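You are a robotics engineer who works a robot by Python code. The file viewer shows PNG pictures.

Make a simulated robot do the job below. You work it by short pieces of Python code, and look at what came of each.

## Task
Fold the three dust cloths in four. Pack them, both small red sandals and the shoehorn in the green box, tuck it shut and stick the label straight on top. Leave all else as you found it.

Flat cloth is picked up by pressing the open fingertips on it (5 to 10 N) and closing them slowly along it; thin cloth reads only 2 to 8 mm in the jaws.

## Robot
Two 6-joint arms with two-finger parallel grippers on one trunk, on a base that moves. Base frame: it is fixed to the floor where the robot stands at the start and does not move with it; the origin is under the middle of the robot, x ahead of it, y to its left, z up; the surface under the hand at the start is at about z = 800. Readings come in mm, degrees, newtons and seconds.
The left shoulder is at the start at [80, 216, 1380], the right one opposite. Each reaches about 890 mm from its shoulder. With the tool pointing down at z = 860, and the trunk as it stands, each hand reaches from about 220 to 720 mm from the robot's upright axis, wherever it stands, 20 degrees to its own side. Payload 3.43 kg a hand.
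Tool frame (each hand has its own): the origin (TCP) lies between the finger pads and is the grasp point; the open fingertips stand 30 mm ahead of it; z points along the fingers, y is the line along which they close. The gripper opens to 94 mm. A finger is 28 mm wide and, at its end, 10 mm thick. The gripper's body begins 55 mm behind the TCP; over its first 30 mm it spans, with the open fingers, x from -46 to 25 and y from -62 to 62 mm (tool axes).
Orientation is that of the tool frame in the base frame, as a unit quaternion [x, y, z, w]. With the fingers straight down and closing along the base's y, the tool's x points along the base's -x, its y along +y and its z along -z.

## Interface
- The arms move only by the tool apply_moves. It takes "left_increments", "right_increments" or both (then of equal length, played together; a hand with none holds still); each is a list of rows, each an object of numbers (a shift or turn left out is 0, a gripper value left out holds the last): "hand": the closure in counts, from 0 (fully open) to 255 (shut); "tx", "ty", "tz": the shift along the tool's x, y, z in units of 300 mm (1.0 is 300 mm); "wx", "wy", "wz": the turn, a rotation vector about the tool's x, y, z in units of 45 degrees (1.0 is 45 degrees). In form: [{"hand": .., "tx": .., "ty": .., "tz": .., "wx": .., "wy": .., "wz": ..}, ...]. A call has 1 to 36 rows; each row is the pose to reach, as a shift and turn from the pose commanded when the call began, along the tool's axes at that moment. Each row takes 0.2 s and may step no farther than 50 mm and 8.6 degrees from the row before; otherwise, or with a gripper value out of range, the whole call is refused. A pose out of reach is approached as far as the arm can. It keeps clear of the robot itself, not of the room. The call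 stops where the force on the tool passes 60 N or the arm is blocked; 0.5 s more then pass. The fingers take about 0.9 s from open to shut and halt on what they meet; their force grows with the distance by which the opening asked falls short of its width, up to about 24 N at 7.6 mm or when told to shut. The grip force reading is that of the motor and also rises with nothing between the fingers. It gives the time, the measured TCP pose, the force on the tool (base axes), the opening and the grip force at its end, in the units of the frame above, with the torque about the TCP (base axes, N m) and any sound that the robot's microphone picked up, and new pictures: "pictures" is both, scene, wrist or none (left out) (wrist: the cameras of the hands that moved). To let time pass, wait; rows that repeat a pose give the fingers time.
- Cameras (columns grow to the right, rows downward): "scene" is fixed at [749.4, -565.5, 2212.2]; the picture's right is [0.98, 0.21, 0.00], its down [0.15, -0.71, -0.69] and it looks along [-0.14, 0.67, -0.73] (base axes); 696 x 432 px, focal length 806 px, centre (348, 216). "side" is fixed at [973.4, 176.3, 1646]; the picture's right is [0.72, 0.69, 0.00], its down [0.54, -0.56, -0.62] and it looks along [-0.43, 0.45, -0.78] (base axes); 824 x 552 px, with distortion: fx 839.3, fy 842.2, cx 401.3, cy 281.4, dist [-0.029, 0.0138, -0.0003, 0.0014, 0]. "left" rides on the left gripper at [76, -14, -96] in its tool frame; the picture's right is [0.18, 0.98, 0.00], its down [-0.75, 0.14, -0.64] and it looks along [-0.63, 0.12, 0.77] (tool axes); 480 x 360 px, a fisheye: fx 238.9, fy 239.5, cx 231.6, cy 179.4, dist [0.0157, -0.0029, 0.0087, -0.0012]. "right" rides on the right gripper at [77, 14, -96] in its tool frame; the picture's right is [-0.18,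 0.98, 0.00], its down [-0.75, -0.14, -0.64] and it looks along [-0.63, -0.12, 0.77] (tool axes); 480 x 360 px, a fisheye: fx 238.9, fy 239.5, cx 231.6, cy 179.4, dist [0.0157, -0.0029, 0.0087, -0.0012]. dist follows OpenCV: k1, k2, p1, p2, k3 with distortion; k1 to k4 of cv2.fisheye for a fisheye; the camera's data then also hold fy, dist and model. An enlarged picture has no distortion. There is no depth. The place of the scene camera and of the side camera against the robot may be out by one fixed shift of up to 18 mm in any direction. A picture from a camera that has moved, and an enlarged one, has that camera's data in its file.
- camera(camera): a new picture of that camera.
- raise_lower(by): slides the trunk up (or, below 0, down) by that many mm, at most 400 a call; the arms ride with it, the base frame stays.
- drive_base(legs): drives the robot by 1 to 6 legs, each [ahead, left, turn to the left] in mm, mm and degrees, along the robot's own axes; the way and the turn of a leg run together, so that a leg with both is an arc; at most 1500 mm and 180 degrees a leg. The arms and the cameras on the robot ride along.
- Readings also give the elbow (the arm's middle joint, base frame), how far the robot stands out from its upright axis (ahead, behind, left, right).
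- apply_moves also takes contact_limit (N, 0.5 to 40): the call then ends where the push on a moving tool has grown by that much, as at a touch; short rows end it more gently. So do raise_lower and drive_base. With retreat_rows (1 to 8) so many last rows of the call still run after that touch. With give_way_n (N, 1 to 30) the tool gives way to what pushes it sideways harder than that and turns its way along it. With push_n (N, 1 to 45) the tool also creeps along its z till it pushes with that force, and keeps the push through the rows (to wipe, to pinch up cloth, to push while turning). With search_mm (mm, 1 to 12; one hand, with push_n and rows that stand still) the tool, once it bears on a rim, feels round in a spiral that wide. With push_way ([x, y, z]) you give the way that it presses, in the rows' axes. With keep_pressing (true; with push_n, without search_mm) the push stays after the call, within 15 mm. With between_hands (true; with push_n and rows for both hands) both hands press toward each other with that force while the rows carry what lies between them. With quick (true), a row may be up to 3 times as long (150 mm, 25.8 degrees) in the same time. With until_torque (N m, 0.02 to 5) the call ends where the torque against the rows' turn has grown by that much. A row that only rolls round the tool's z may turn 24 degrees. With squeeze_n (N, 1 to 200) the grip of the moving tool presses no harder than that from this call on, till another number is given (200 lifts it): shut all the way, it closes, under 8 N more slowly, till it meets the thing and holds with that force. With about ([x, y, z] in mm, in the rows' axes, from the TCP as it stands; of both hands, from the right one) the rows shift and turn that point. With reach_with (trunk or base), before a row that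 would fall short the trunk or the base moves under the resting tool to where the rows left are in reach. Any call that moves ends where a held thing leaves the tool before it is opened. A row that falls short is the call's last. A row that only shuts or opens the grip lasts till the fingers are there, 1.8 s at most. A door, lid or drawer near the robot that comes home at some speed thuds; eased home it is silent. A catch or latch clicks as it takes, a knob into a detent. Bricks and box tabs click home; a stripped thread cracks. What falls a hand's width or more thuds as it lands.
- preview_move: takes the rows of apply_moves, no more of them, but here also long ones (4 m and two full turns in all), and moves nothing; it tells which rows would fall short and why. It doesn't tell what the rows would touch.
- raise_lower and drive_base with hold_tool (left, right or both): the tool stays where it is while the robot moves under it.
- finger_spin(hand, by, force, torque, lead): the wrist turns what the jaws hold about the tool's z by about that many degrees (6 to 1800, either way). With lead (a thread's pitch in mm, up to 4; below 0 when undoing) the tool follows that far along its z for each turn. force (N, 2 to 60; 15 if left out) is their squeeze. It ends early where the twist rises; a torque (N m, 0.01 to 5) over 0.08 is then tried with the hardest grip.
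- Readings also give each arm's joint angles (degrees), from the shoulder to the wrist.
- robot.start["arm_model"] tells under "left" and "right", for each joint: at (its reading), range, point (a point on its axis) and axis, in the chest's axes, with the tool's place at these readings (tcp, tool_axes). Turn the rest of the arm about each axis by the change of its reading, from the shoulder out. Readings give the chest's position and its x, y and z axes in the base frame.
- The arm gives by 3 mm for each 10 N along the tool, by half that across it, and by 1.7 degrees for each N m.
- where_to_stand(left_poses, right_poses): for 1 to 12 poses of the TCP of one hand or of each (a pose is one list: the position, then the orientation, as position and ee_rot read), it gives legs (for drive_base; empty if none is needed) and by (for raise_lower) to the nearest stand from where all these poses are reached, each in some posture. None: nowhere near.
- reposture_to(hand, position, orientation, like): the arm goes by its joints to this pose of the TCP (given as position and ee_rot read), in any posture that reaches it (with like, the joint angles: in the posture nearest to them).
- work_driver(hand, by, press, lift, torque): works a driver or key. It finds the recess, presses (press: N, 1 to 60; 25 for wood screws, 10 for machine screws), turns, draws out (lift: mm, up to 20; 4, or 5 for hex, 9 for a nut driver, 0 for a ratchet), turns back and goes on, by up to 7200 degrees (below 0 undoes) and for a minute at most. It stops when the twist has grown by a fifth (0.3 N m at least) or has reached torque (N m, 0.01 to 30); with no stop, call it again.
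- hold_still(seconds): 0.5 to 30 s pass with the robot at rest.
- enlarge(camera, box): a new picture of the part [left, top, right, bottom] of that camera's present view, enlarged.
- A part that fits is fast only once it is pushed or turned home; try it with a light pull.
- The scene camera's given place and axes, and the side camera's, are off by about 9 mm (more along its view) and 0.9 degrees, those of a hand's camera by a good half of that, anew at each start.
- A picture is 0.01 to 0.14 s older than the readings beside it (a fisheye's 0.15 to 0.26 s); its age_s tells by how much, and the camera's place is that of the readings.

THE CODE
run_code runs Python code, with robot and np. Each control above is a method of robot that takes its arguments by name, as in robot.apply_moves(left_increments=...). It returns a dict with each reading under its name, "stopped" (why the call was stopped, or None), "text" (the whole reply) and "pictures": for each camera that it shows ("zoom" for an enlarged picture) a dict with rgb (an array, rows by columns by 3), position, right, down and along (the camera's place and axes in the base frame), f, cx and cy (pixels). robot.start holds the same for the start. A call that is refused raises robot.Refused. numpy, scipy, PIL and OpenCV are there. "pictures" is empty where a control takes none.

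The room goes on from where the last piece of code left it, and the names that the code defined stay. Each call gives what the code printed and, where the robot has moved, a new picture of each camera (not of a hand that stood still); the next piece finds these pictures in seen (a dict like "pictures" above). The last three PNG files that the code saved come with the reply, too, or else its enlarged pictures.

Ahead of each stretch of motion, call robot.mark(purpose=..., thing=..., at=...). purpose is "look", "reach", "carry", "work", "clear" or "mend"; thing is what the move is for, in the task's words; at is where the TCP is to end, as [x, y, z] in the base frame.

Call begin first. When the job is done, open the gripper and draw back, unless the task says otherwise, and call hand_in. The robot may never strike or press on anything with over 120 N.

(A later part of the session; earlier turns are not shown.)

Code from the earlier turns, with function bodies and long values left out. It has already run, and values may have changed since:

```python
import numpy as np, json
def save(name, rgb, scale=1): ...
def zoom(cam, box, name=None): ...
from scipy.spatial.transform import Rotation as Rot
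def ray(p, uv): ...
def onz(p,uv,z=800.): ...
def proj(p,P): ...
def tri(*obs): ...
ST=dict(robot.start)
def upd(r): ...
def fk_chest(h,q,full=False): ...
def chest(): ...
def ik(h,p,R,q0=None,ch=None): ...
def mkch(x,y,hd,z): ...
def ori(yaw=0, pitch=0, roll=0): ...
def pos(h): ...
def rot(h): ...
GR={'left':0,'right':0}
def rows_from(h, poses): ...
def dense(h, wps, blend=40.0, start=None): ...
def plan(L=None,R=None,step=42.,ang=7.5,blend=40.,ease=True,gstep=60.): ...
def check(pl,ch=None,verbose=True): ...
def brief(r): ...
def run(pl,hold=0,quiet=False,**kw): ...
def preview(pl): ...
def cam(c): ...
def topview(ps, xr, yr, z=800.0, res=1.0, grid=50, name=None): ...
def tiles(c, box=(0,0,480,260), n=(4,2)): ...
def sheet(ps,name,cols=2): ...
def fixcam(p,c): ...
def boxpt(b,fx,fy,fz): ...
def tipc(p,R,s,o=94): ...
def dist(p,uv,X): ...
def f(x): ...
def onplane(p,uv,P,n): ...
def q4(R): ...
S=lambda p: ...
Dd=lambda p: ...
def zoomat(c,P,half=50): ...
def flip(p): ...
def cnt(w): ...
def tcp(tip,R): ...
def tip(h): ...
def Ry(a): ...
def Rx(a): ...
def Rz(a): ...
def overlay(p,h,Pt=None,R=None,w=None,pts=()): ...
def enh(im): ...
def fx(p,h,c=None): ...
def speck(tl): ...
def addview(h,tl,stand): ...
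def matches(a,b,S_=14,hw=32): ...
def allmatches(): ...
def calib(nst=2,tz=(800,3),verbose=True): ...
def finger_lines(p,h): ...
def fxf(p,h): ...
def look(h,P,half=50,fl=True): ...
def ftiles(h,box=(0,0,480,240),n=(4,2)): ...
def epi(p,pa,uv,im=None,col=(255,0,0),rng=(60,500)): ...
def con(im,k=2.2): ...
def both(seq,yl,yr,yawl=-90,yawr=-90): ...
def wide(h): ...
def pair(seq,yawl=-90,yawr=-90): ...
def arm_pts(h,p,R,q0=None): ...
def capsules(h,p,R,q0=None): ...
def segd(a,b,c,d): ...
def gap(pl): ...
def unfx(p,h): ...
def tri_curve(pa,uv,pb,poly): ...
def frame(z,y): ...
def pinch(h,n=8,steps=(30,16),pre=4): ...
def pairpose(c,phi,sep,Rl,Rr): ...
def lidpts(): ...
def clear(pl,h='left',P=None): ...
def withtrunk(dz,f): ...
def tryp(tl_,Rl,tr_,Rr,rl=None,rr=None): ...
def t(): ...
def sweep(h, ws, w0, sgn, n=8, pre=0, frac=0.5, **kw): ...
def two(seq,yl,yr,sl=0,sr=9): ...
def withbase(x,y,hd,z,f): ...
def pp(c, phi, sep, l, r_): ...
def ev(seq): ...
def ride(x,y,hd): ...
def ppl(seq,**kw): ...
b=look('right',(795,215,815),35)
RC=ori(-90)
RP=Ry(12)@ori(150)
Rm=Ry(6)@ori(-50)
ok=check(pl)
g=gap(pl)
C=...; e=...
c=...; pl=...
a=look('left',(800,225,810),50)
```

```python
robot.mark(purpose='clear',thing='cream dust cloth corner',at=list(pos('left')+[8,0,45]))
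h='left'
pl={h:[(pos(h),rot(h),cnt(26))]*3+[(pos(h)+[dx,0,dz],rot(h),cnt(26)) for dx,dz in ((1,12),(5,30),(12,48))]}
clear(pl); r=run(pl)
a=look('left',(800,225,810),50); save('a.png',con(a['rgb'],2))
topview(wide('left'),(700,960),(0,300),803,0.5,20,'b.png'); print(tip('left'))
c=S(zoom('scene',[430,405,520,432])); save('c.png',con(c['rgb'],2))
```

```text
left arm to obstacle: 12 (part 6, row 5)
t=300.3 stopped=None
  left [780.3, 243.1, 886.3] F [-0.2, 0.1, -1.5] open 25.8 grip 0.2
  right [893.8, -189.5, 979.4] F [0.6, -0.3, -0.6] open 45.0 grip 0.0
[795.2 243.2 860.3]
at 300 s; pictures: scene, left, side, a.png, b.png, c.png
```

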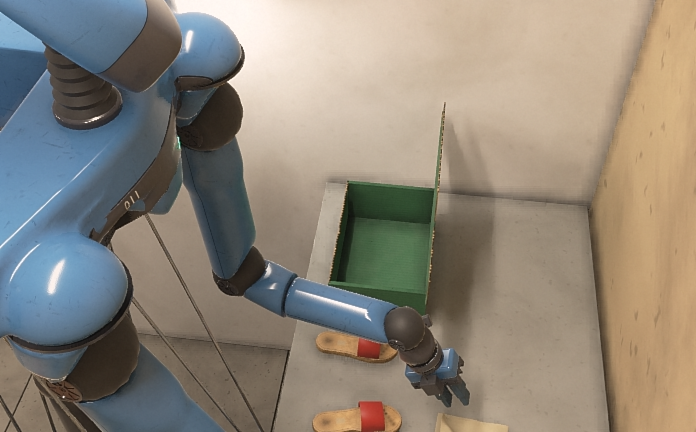

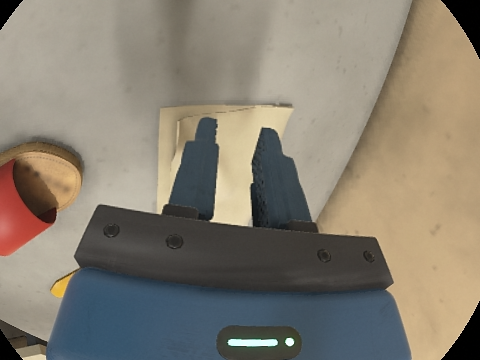

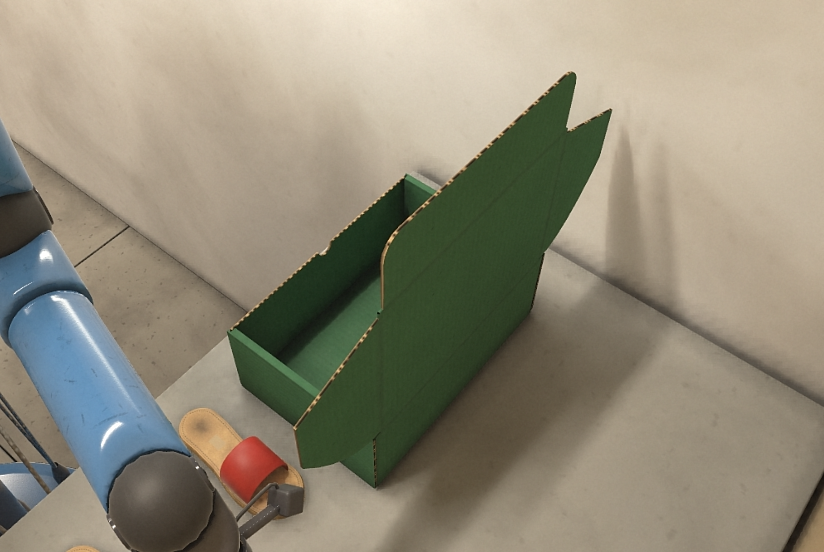

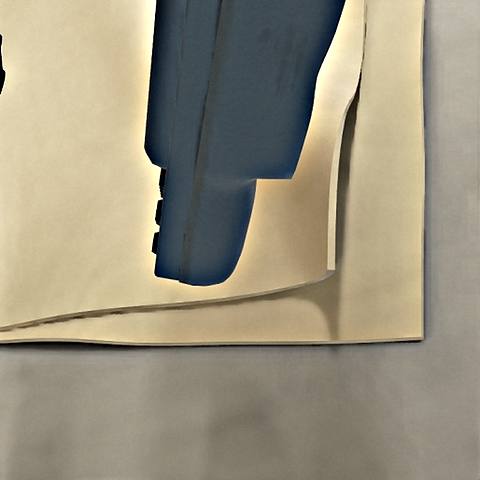

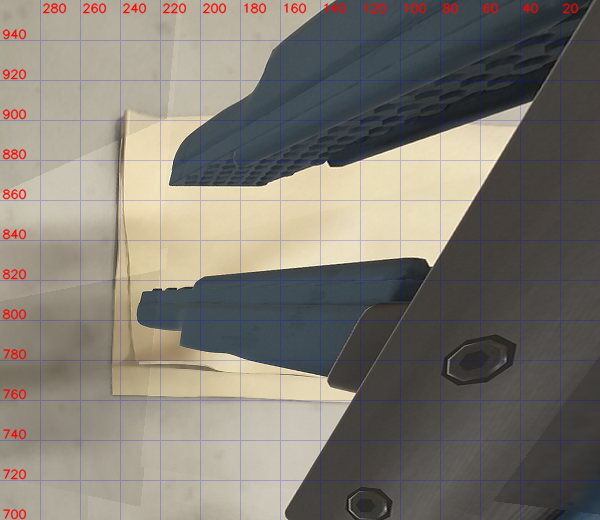

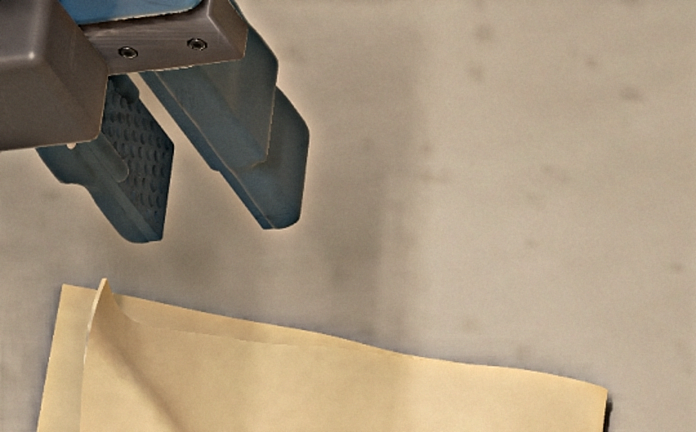

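```python
RF=Rx(3)@ori(0)
robot.mark(purpose='reach',thing='cream dust cloth, middle of the right end',at=list(tcp((822,-12,803),RF)))
Rm=Ry(14)@ori(-45)
pl=plan(L=[(tcp((815,110,880),Rm),Rm,cnt(34)),(tcp((822,-11,838),RF),RF,cnt(44))],ang=8.2)
ok=check(pl); g=gap(pl); c=clear(pl)
if ok and g>4 and c>8:
    r=run(pl)
    a=look('left',(800,-20,803),55); save('a.png',con(a['rgb'],2))
    topview(wide('left'),(730,920),(-70,120),803,0.3,10,'b.png'); print(tip('left'))
    b=look('right',(825,-25,803),70); save('c.png',con(b['rgb'],2))
```

```text
left 13 rows; worst ik err 2.4 
   qmin [-34.8  -1.8   0.   12.5  -8.8 -83.6 -73.4] qmax [-12.2  50.8   0.   95.2  -2.7 -64.8  35.3] 
   qend [-34.8  50.8   0.   12.5  -2.7 -64.8  35.3]
least gap between arms 59 (parts 1,3) at row 12
left arm to obstacle: 20 (part 6, row 0)
t=303.6 stopped=None
  left [820.5, -12.0, 869.8] F [1.2, 0.2, -0.3] open 42.9 grip 0.0
  right [893.5, -189.1, 979.6] F [0.0, -1.0, 0.9] open 45.0 grip 0.1
[820.6 -10.6 839.8]
at 304 s; pictures: scene, left, side, a.png, b.png, c.png
```

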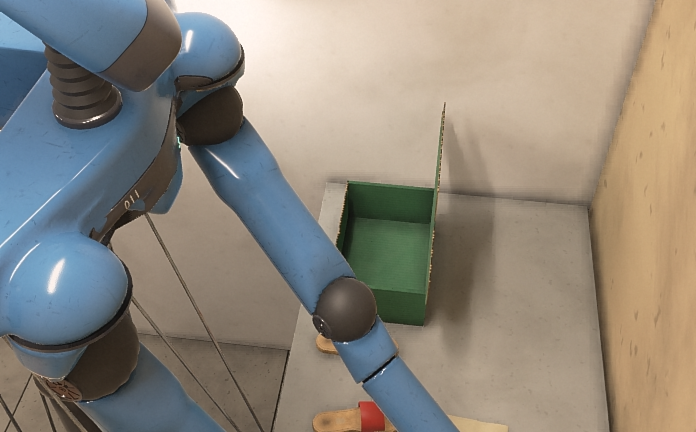

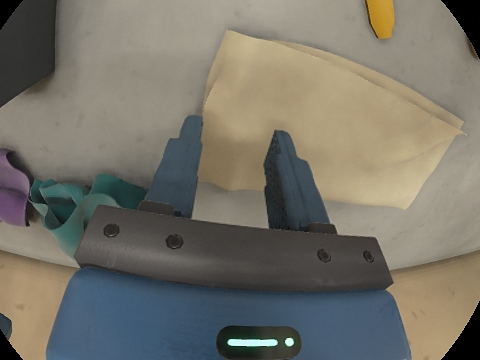

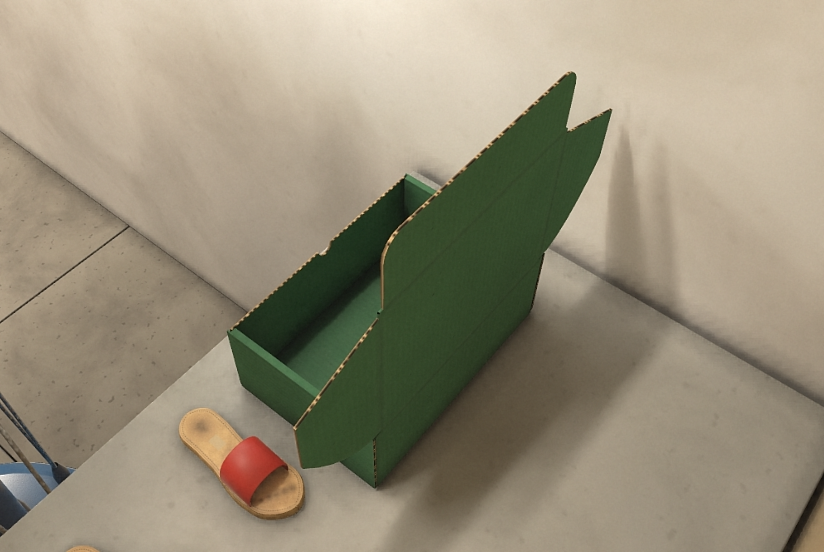

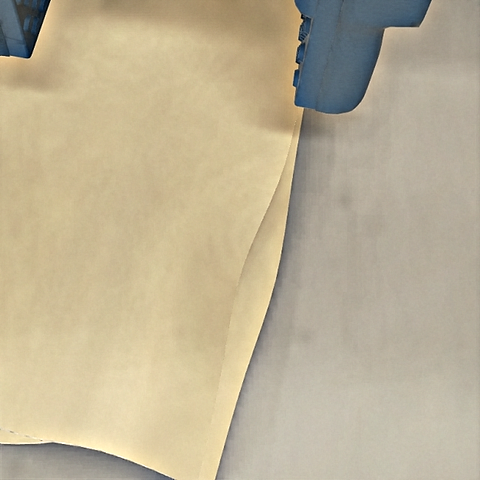

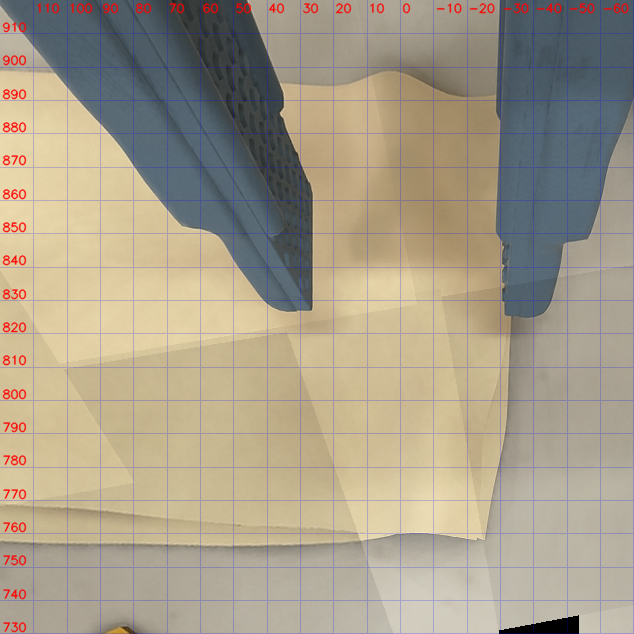

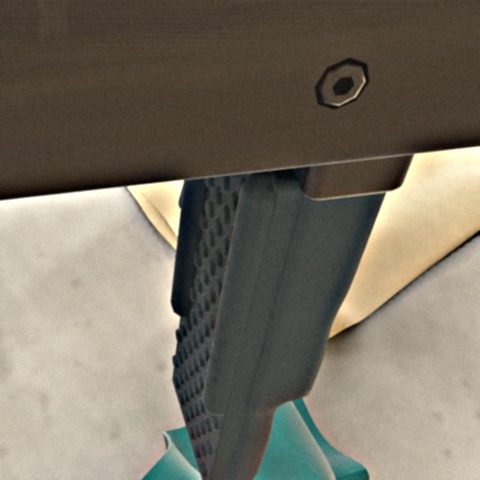

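```python
r=upd(robot.raise_lower(by=-100,hold_tool='both')); brief(r); print(tip('left'),tip('right'),chest()[0])
pl=plan(L=[(tcp((825,-12.2,805),RF),RF)],step=18,ease=False); r=run(pl)
a=look('left',(815,-25,803),30); save('b.png',con(a['rgb'],2)); topview([a],(790,850),(-50,0),802,0.1,5,'c.png'); print(tip('left'))
```

```text
t=304.1 stopped=None
  left [820.4, -12.1, 869.5] F [1.1, 0.0, -0.2] open 42.9 grip 0.1
  right [893.7, -189.4, 979.5] F [0.1, -1.5, 1.0] open 45.0 grip 0.1
[820.5 -10.7 839.5] [ 899.7 -189.4  950.1] [ 269.2   81.8 1449.7]
t=304.8 stopped=None
  left [819.5, -11.5, 868.2] F [0.9, 0.8, 0.1] open 42.9 grip 0.0
  right [893.7, -189.5, 979.4] F [0.2, -1.5, 0.9] open 45.0 grip 0.1
[819.6 -10.1 838.2]
at 305 s; pictures: scene, side, b.png, c.png
```

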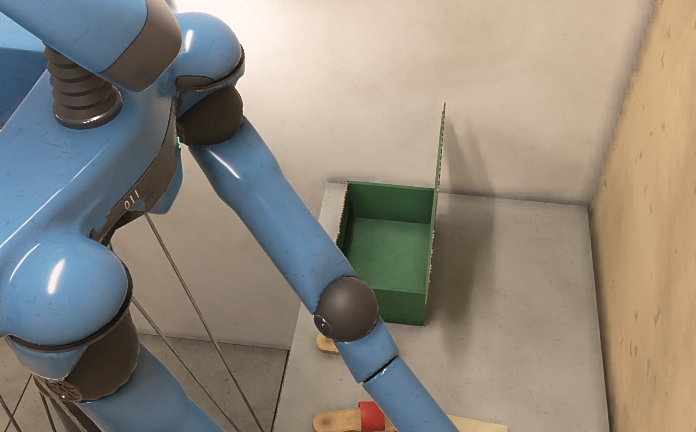

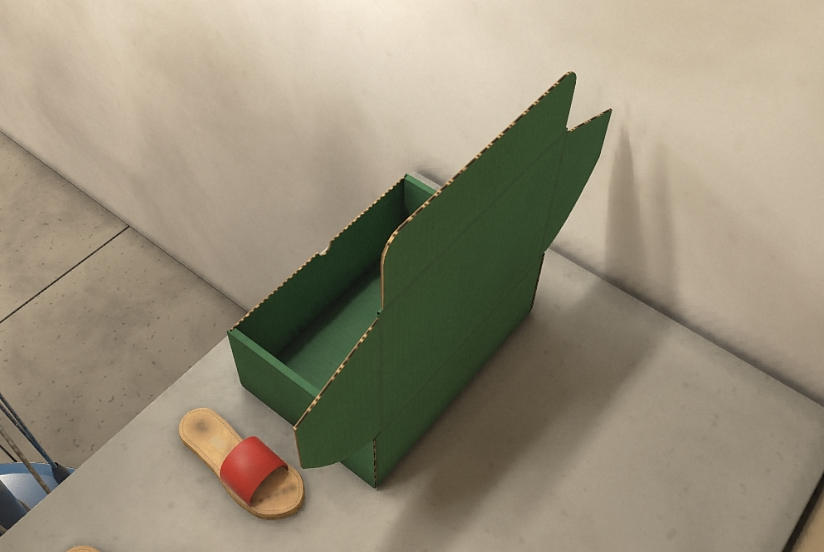

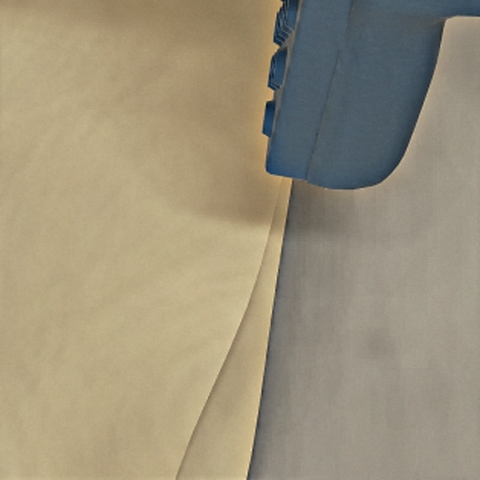

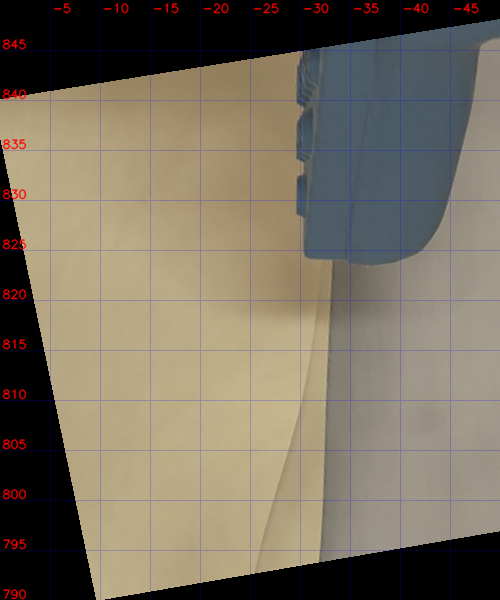

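```python
print(r['text'][-700:])
pl=plan(L=[(tcp((825,-13,806),RF),RF)],step=18,ease=False)
pv=robot.preview_move(left_increments=rows_from('left',pl['left'])); print(pv['text'])
```

```text
as far as the arm can: row 1 (row 1: the arm is stretched; short by 16.0 mm and 0.0 degrees)
right_position: [893.7, -189.5, 979.4]
right_ee_rot: [0.961, -0.259, 0.097, -0.026]
right_force: [0.2, -1.5, 0.9]
right_wrist_torque: [0.28, -0.02, -0.2]
right_opening: 45.0
right_grip_force: 0.1
right_joint angles: [7.2, 25.0, 0.0, 79.3, 1.2, -92.8, -156.1]
right_elbow: [538.0, -154.0, 1138.0]
left joints allow a turn about the tool's z of: [200.0, -130.0]
trunk travel left (down, up): [-781.0, 59.0]
robot x, y, heading: [269.6, 83.0, 0.6]
stands out: [680.0, 410.0, 360.0, 360.0]
chest position: [269.3, 81.7, 1450.2]
chest axes: [[0.9999, 0.0128, -0.0001], [-0.0128, 0.9999, 0.0], [0.0001, 0.0, 1.0]]
left hand would fall short: row 1, 2 (row 1: the arm is stretched; short by 16.0 mm and 0.0 degrees; the last pose is in reach with the trunk moved by -150.0 mm; with reach_with the robot looks for a place from which the rows are in reach)
at 305 s; pictures: scene, side
```

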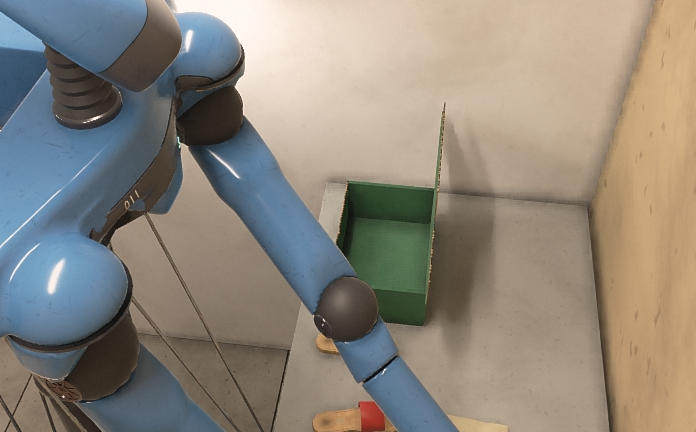

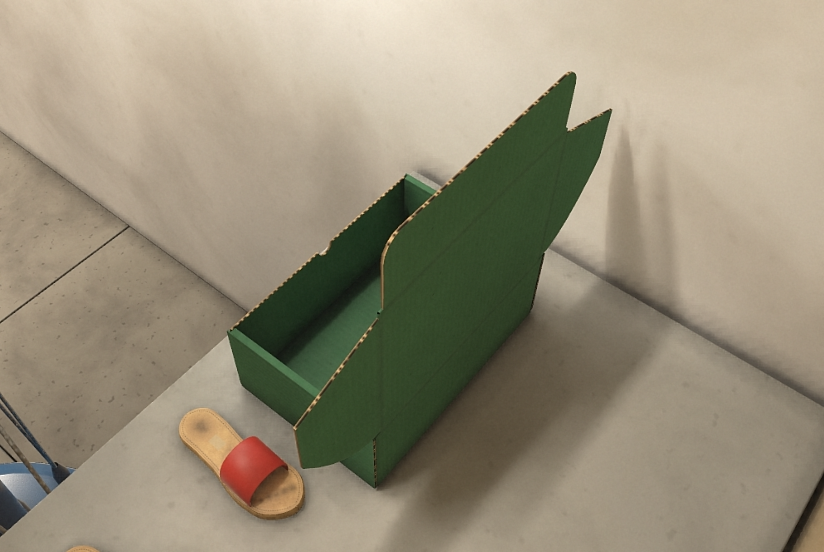

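```python
robot.mark(purpose='mend',thing='bend the stretched left arm',at=list(tcp((825,-13,810),RF)))
pl=plan(L=[(tcp((825,-13,900),RF),RF)],R=[(pos('right')+[0,0,60],rot('right'))],step=35,ease=False); r=run(pl)
r=upd(robot.raise_lower(by=-90)); brief(r); print(tip('left'),tip('right'),ST['left_joint angles'])
a=look('left',(815,-25,803),30); save('b.png',con(a['rgb'],2)); topview([a],(790,850),(-50,0),802,0.1,5,'c.png')
```

```text
t=306.1 stopped=None
  left [824.5, -14.2, 929.8] F [-0.1, 0.0, -1.7] open 42.9 grip 0.0
  right [894.0, -189.7, 1039.3] F [1.2, -0.6, 1.1] open 45.0 grip 0.0
t=307.8 stopped=None
  left [824.3, -14.6, 840.1] F [3.4, 2.0, 1.5] open 42.9 grip 0.0
  right [893.3, -189.3, 950.5] F [-0.9, -0.6, 0.1] open 45.0 grip 0.1
[824.4 -13.2 810.1] [ 899.4 -189.3  921.1] [-34.8, 40.5, 0.0, 44.7, -2.4, -86.7, 34.1]
at 308 s; pictures: scene, right, left, side, b.png, c.png
```

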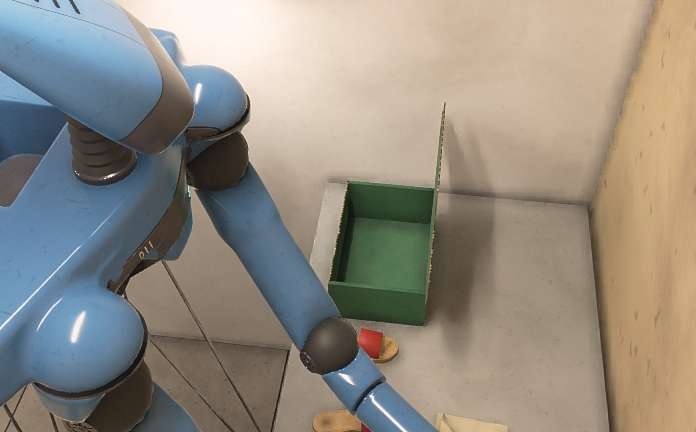

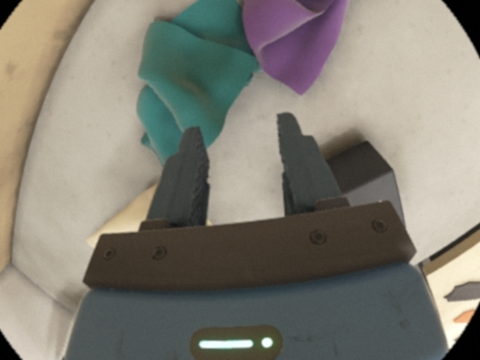

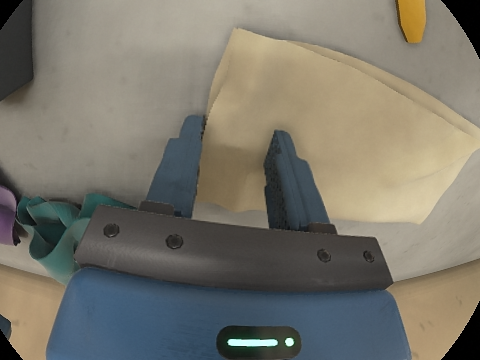

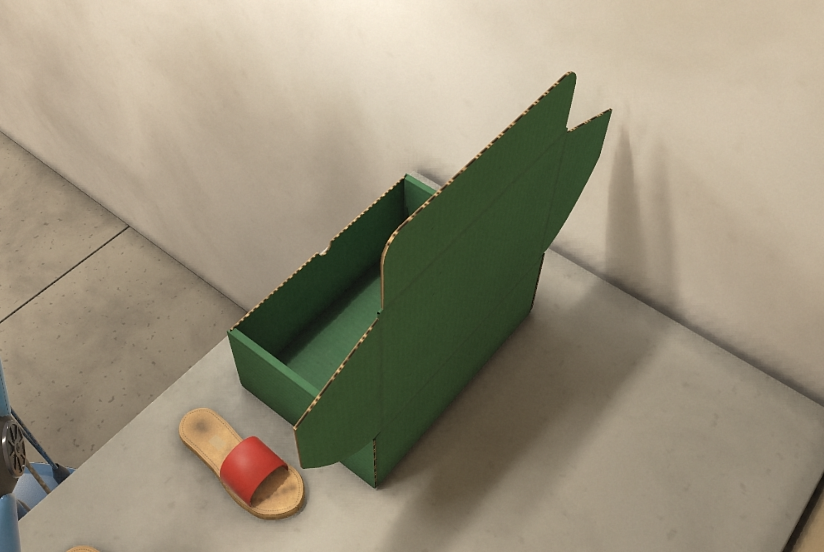

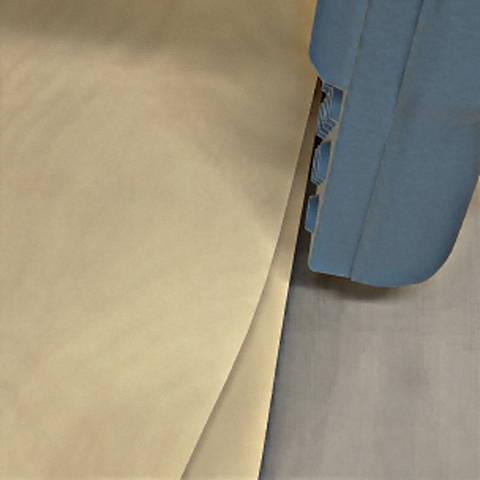

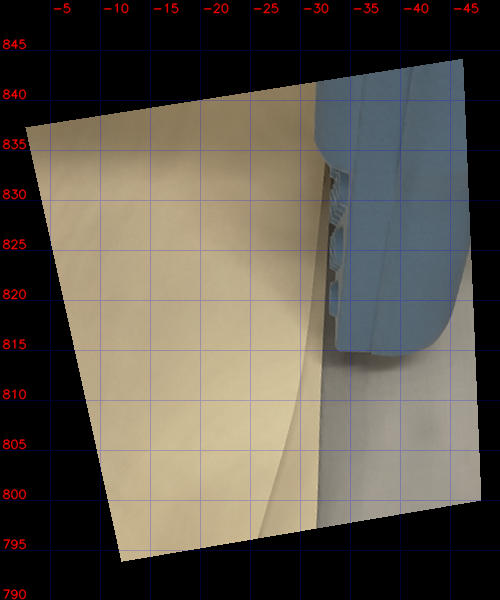

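```python
def sweep2(h,ws,w0,sgn,n=6,pre=0,dth=0.,**kw):
    # close from w0 through ws with the finger on the tool's sgn*y side standing still; the other finger is tipped down by dth degrees in all
    p0,R0=pos(h),rot(h); piv=p0+R0@np.array([0,sgn*w0/2,30.]); ps=[(p0,R0,None)]*pre
    wl=max(min(ws),5)
    for w in ws:
        we=max(w,5); th=dth*(w0-we)/(w0-wl)
        R=R0@Rot.from_rotvec([-sgn*np.radians(th),0,0]).as_matrix()
        ps.append((piv-R@np.array([0,sgn*we/2,30.]),R,cnt(w)))
    r=upd(robot.apply_moves(**{h+'_increments':rows_from(h,ps)},push_n=n,**kw)); GR[h]=ps[-1][2]; brief(r); return r
print((rot('left')@Rot.from_rotvec([-np.radians(2),0,0]).as_matrix())[:,2], rot('left')[:,2].round(3))
Rt=rot('left')@Rot.from_rotvec([-np.radians(2),0,0]).as_matrix(); print(Rt[:,2].round(3).tolist(), rot('left')[:,2].round(3).tolist())
assert Rt[1,2]>rot('left')[1,2]
robot.mark(purpose='work',thing='cream dust cloth, pinch both layers',at=list(tcp((825,6,803),RF)))
r=sweep2('left',[39,35,31,27,23],43,+1,n=6,pre=6,dth=1.2)
a=look('left',tip('left'),40); save('a.png',con(a['rgb'],2)); print(tip('left'))
```

```text
[ 0.   0.1 -1. ] [ 0.  0. -1.]
[0.002, 0.083, -0.997] [0.002, 0.048, -0.999]
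t=310.3 stopped=None
  left [825.6, -5.8, 833.4] F [1.3, -2.3, 5.4] open 20.7 grip 1.0
  right [893.1, -189.5, 950.0] F [0.3, -1.3, -0.2] open 45.0 grip 0.0
[825.5  -3.6 803.5]
at 310 s; pictures: scene, left, side, a.png
```

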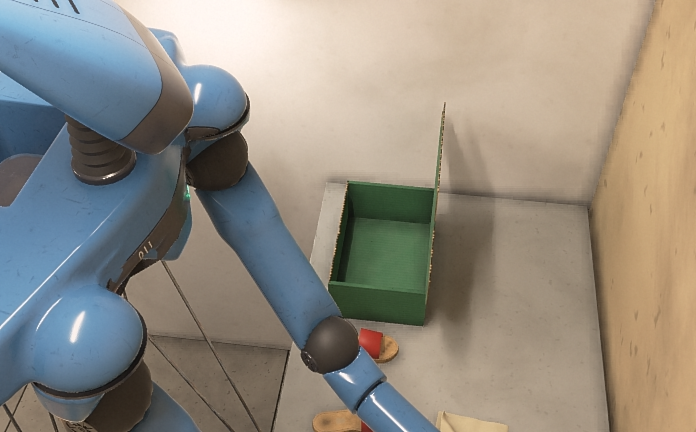

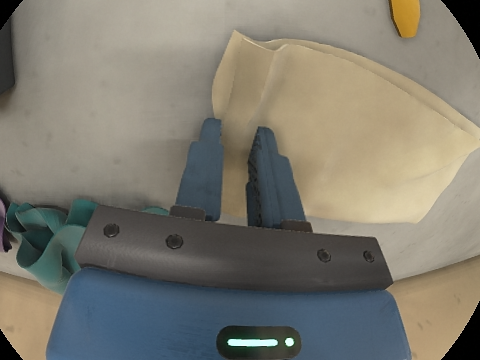

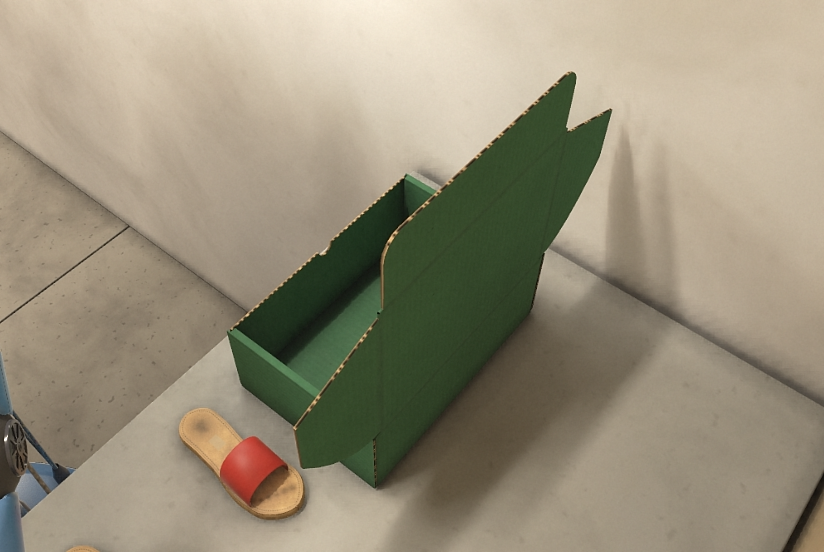

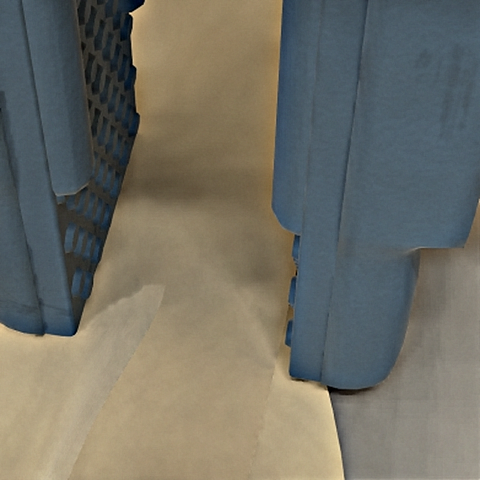

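```python
a0=look('left',(790,-5,805),60)
r=sweep2('left',[17,13,0,0,0],21,+1,n=6,pre=0,dth=1.2)
a=look('left',tip('left'),40); b=look('left',(790,0,805),60); sheet([con(a0['rgb'],2),con(b['rgb'],2)],'b.png'); save('a.png',con(a['rgb'],2)); print(tip('left'))
```

```text
t=311.6 stopped=None
  left [825.1, 2.1, 833.6] F [0.0, -0.5, 4.3] open 2.4 grip 9.6
  right [893.4, -189.3, 949.7] F [1.8, -2.1, 0.9] open 45.0 grip 0.1
[825.1   4.9 803.7]
at 312 s; pictures: scene, left, side, b.png, a.png
```

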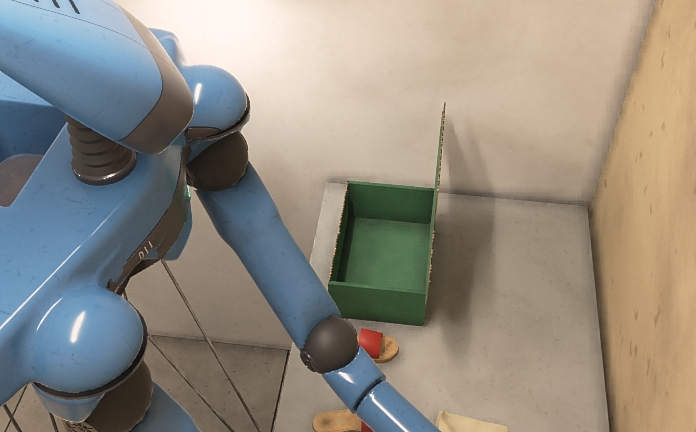

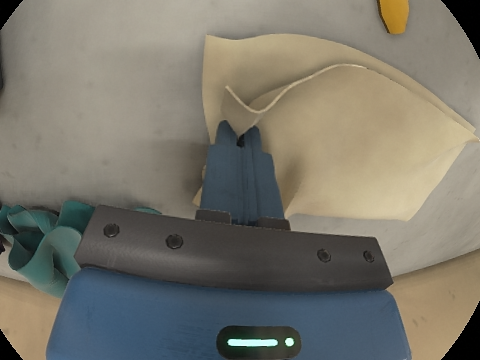

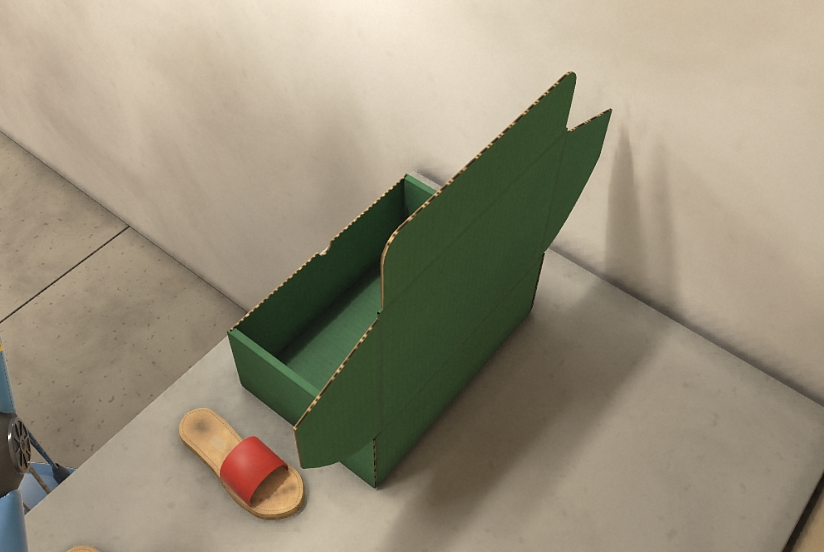

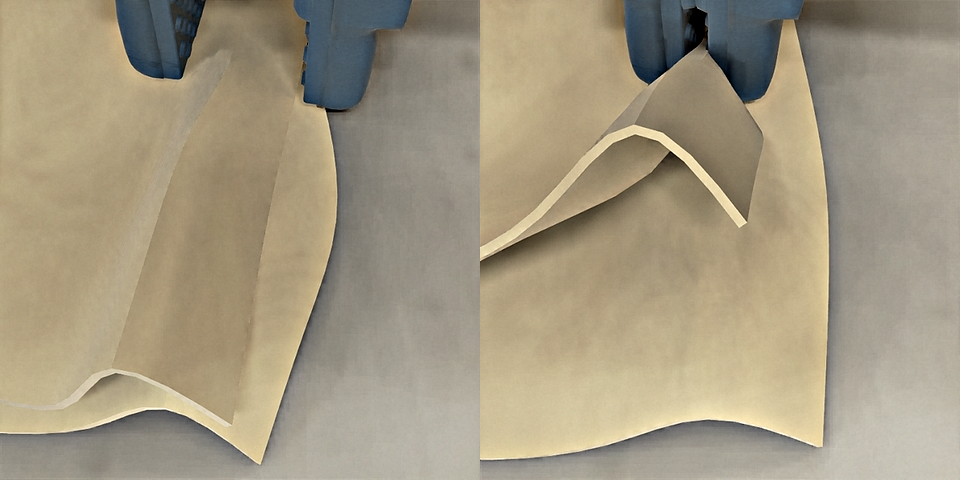

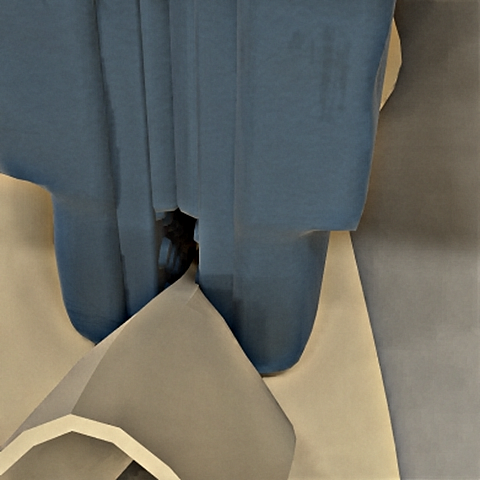

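```python
robot.mark(purpose='work',thing='cream dust cloth, start of the second fold',at=list(pos('left')+[0,3,18]))
GR['left']=255
pl=plan(L=[(pos('left')+[0,0,2],rot('left')),(pos('left')+[0,3,18],rot('left'))],step=6,ease=False,blend=0)
r=run(pl,hold=1)
a=look('left',tip('left'),40); b=look('left',(800,0,805),70); sheet([con(a['rgb'],2),con(b['rgb'],2)],'a.png'); print(tip('left'))
```

```text
t=312.9 stopped=None
  left [824.6, 5.9, 849.8] F [1.2, 0.1, 0.1] open 2.4 grip 9.4
  right [893.5, -189.5, 949.9] F [2.3, -1.4, 0.5] open 45.0 grip 0.1
[824.6   8.7 819.9]
at 313 s; pictures: scene, left, side, a.png
```

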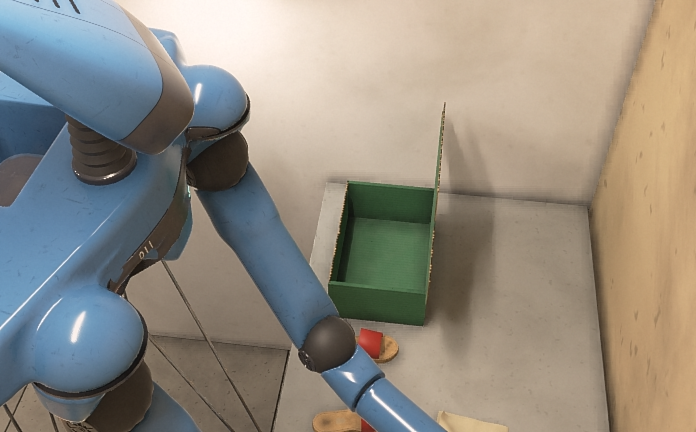

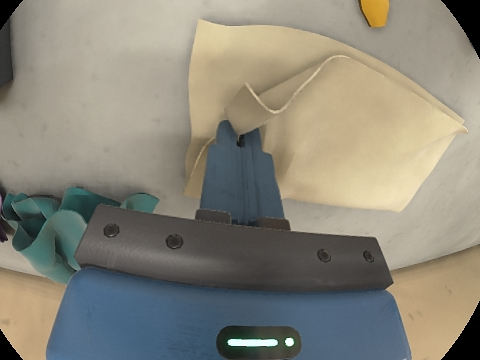

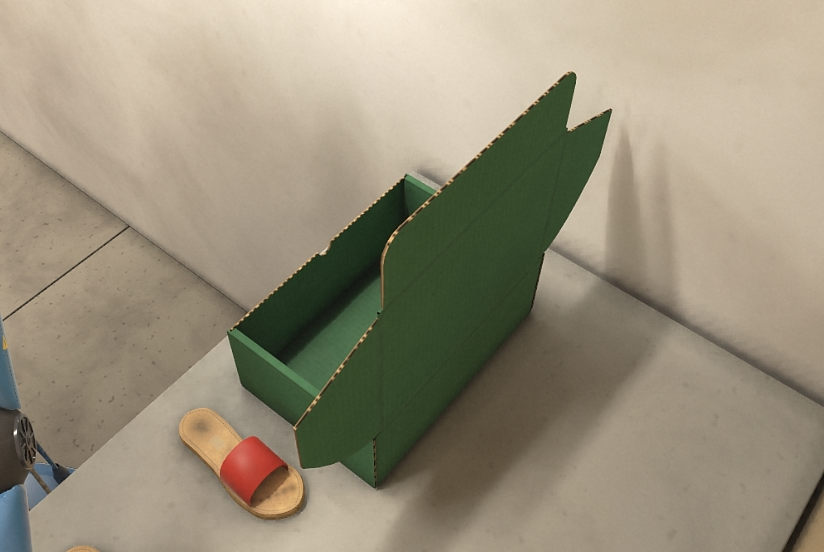

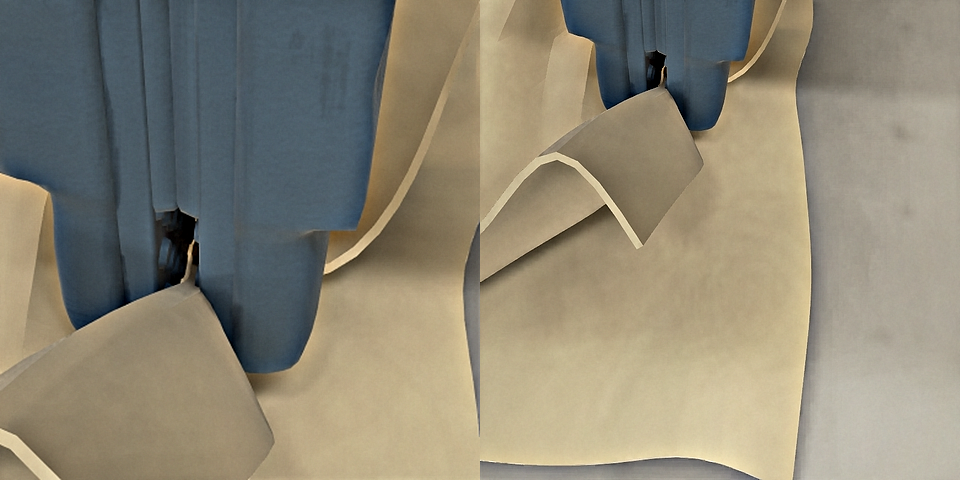

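```python
robot.mark(purpose='work',thing='cream dust cloth, second fold',at=list(tcp((833,202,818),Rx(-22)@ori(0))))
def one(h,seq,base,**kw):
    w=[(tcp(t_,Rx(a_)@base),Rx(a_)@base) for t_,a_ in seq]
    return plan(**{('L' if h=='left' else 'R'):w},**kw)
full=one('left',[((826,40,868),2),((829,104,898),-6),((832,168,868),-16),((833,202,820),-22)],ori(0),step=18,blend=30); check(full); clear(full)
pl=one('left',[((826,40,868),2),((829,104,898),-6),((831,135,888),-10)],ori(0),step=18,blend=30)
r=run(pl)
a=look('left',(810,90,840),110); b=look('right',(830,60,840),110); sheet([con(a['rgb'],2),con(b['rgb'],2)],'a.png'); print(tip('left'))
```

```text
left 16 rows; worst ik err 0.0 
   qmin [ -33.2   21.4    0.    53.4   -4.1 -107.2    3.5] qmax [ -1.7  37.3   0.   84.   22.1 -93.3  32.4] 
   qend [ -1.7  21.4   0.   75.5  22.1 -96.    3.5]
left arm to obstacle: 4 (part 1, row 15)
t=315.5 stopped=None
  left [831.7, 139.9, 917.9] F [0.3, -0.7, 1.6] open 2.4 grip 9.4
  right [893.5, -189.4, 949.8] F [2.2, -1.3, 0.6] open 45.0 grip 0.0
[831.8 134.8 888.3]
at 316 s; pictures: scene, left, side, a.png
```

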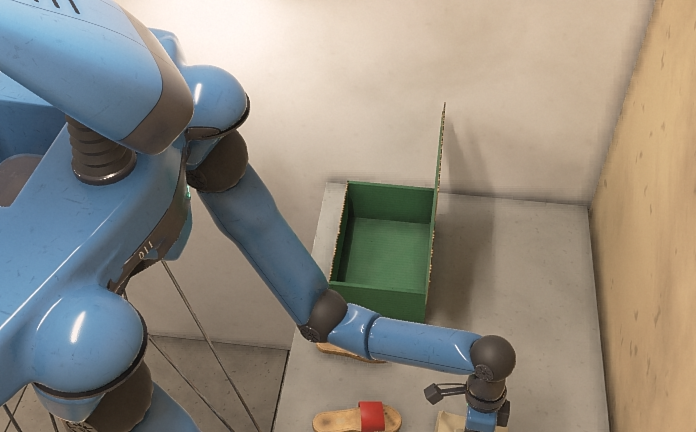

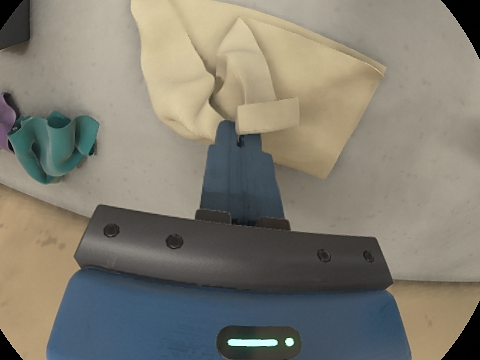

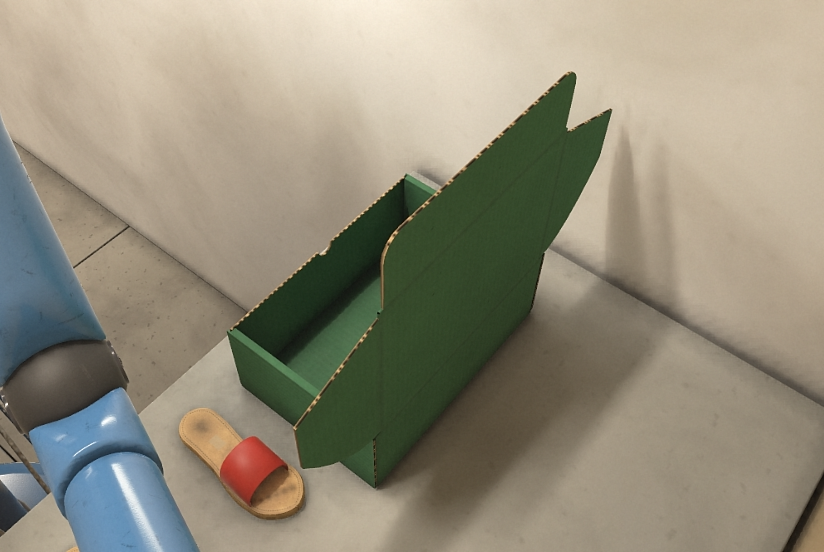

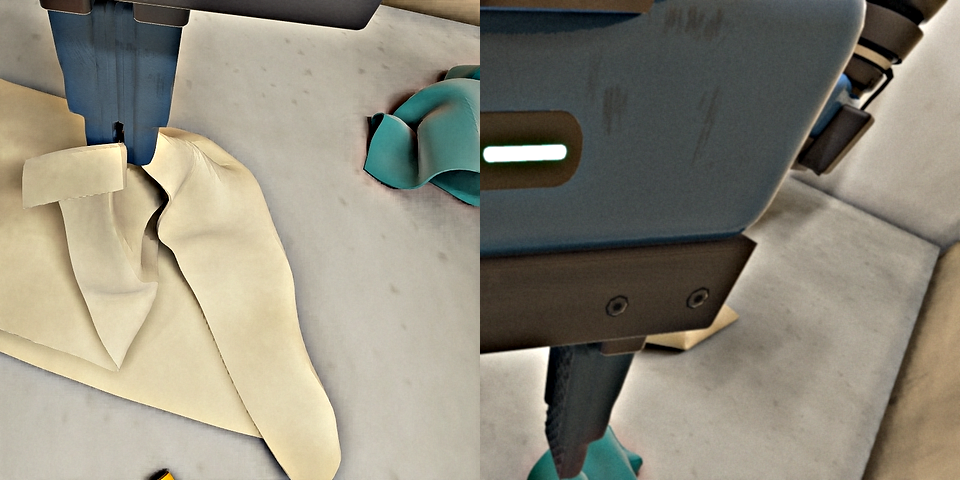

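```python
topview(wide('left'),(700,960),(-80,280),803,0.4,20,'b.png')
a=look('left',(800,110,850),55); b=look('left',(800,20,820),70); sheet([con(a['rgb'],2),con(b['rgb'],2)],'a.png')
```

```text
at 316 s; pictures: b.png, a.png
```

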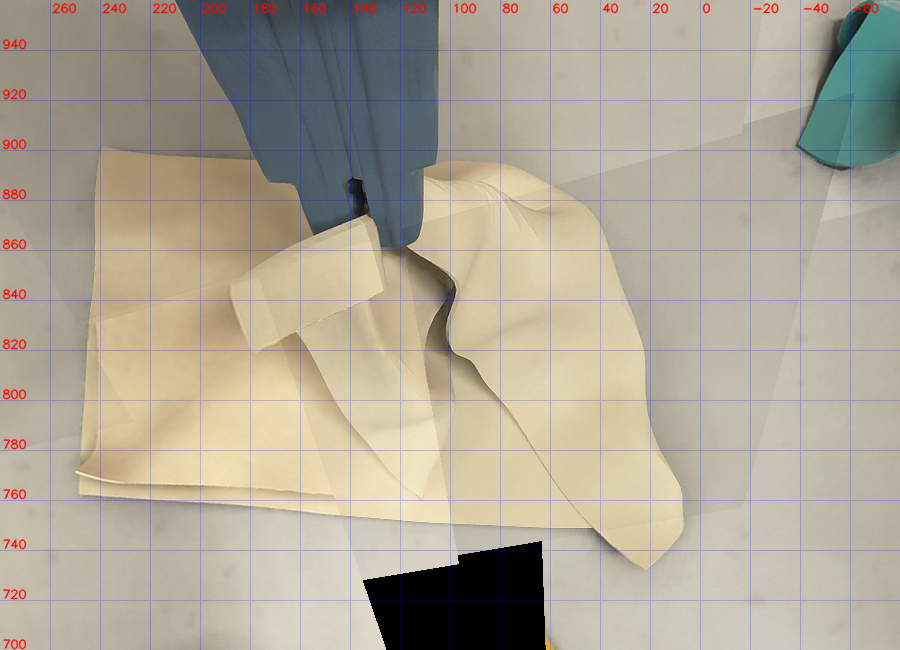

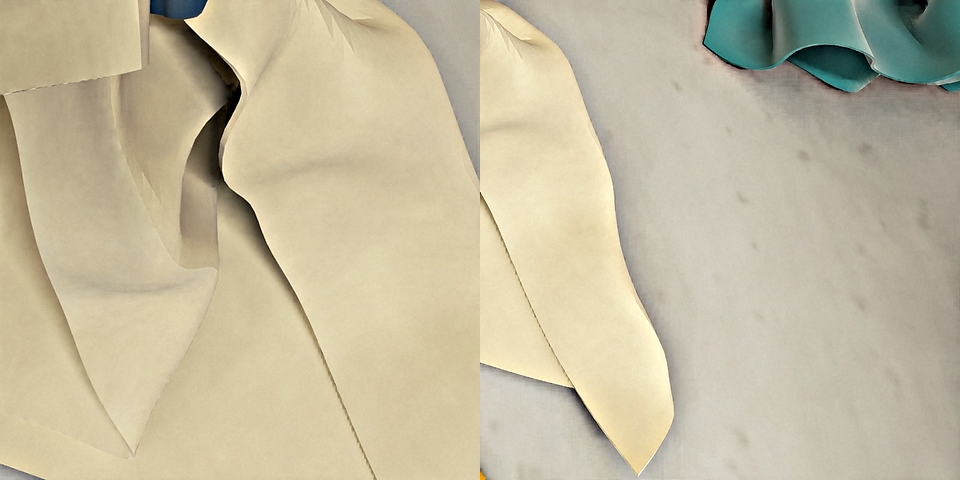

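```python
pl=one('left',[((835,172,866),-14),((838,198,828),-18)],ori(0),step=16,blend=20); check(pl); c=clear(pl)
if c>8:
    r=run(pl,hold=1)
    topview(wide('left'),(700,960),(-40,300),803,0.4,20,'b.png')
    a=look('left',(810,190,820),65); b=look('left',(810,70,820),75); sheet([con(a['rgb'],2),con(b['rgb'],2)],'a.png'); print(tip('left'))
```

```text
left 7 rows; worst ik err 0.0 
   qmin [ -14.    22.5    0.    76.3   10.6 -106.2    5.8] qmax [ -4.   25.    0.   84.   18.1 -97.4  16.4] 
   qend [ -4.   22.5   0.   76.3  18.1 -97.4   5.8]
left arm to obstacle: 18 (part 1, row 6)
t=317.6 stopped=None
  left [837.6, 207.5, 855.4] F [0.7, -0.2, 1.8] open 2.4 grip 9.0
  right [893.5, -189.4, 949.8] F [2.2, -1.3, 0.5] open 45.0 grip 0.1
[837.5 198.3 826.8]
at 318 s; pictures: scene, left, side, b.png, a.png
```

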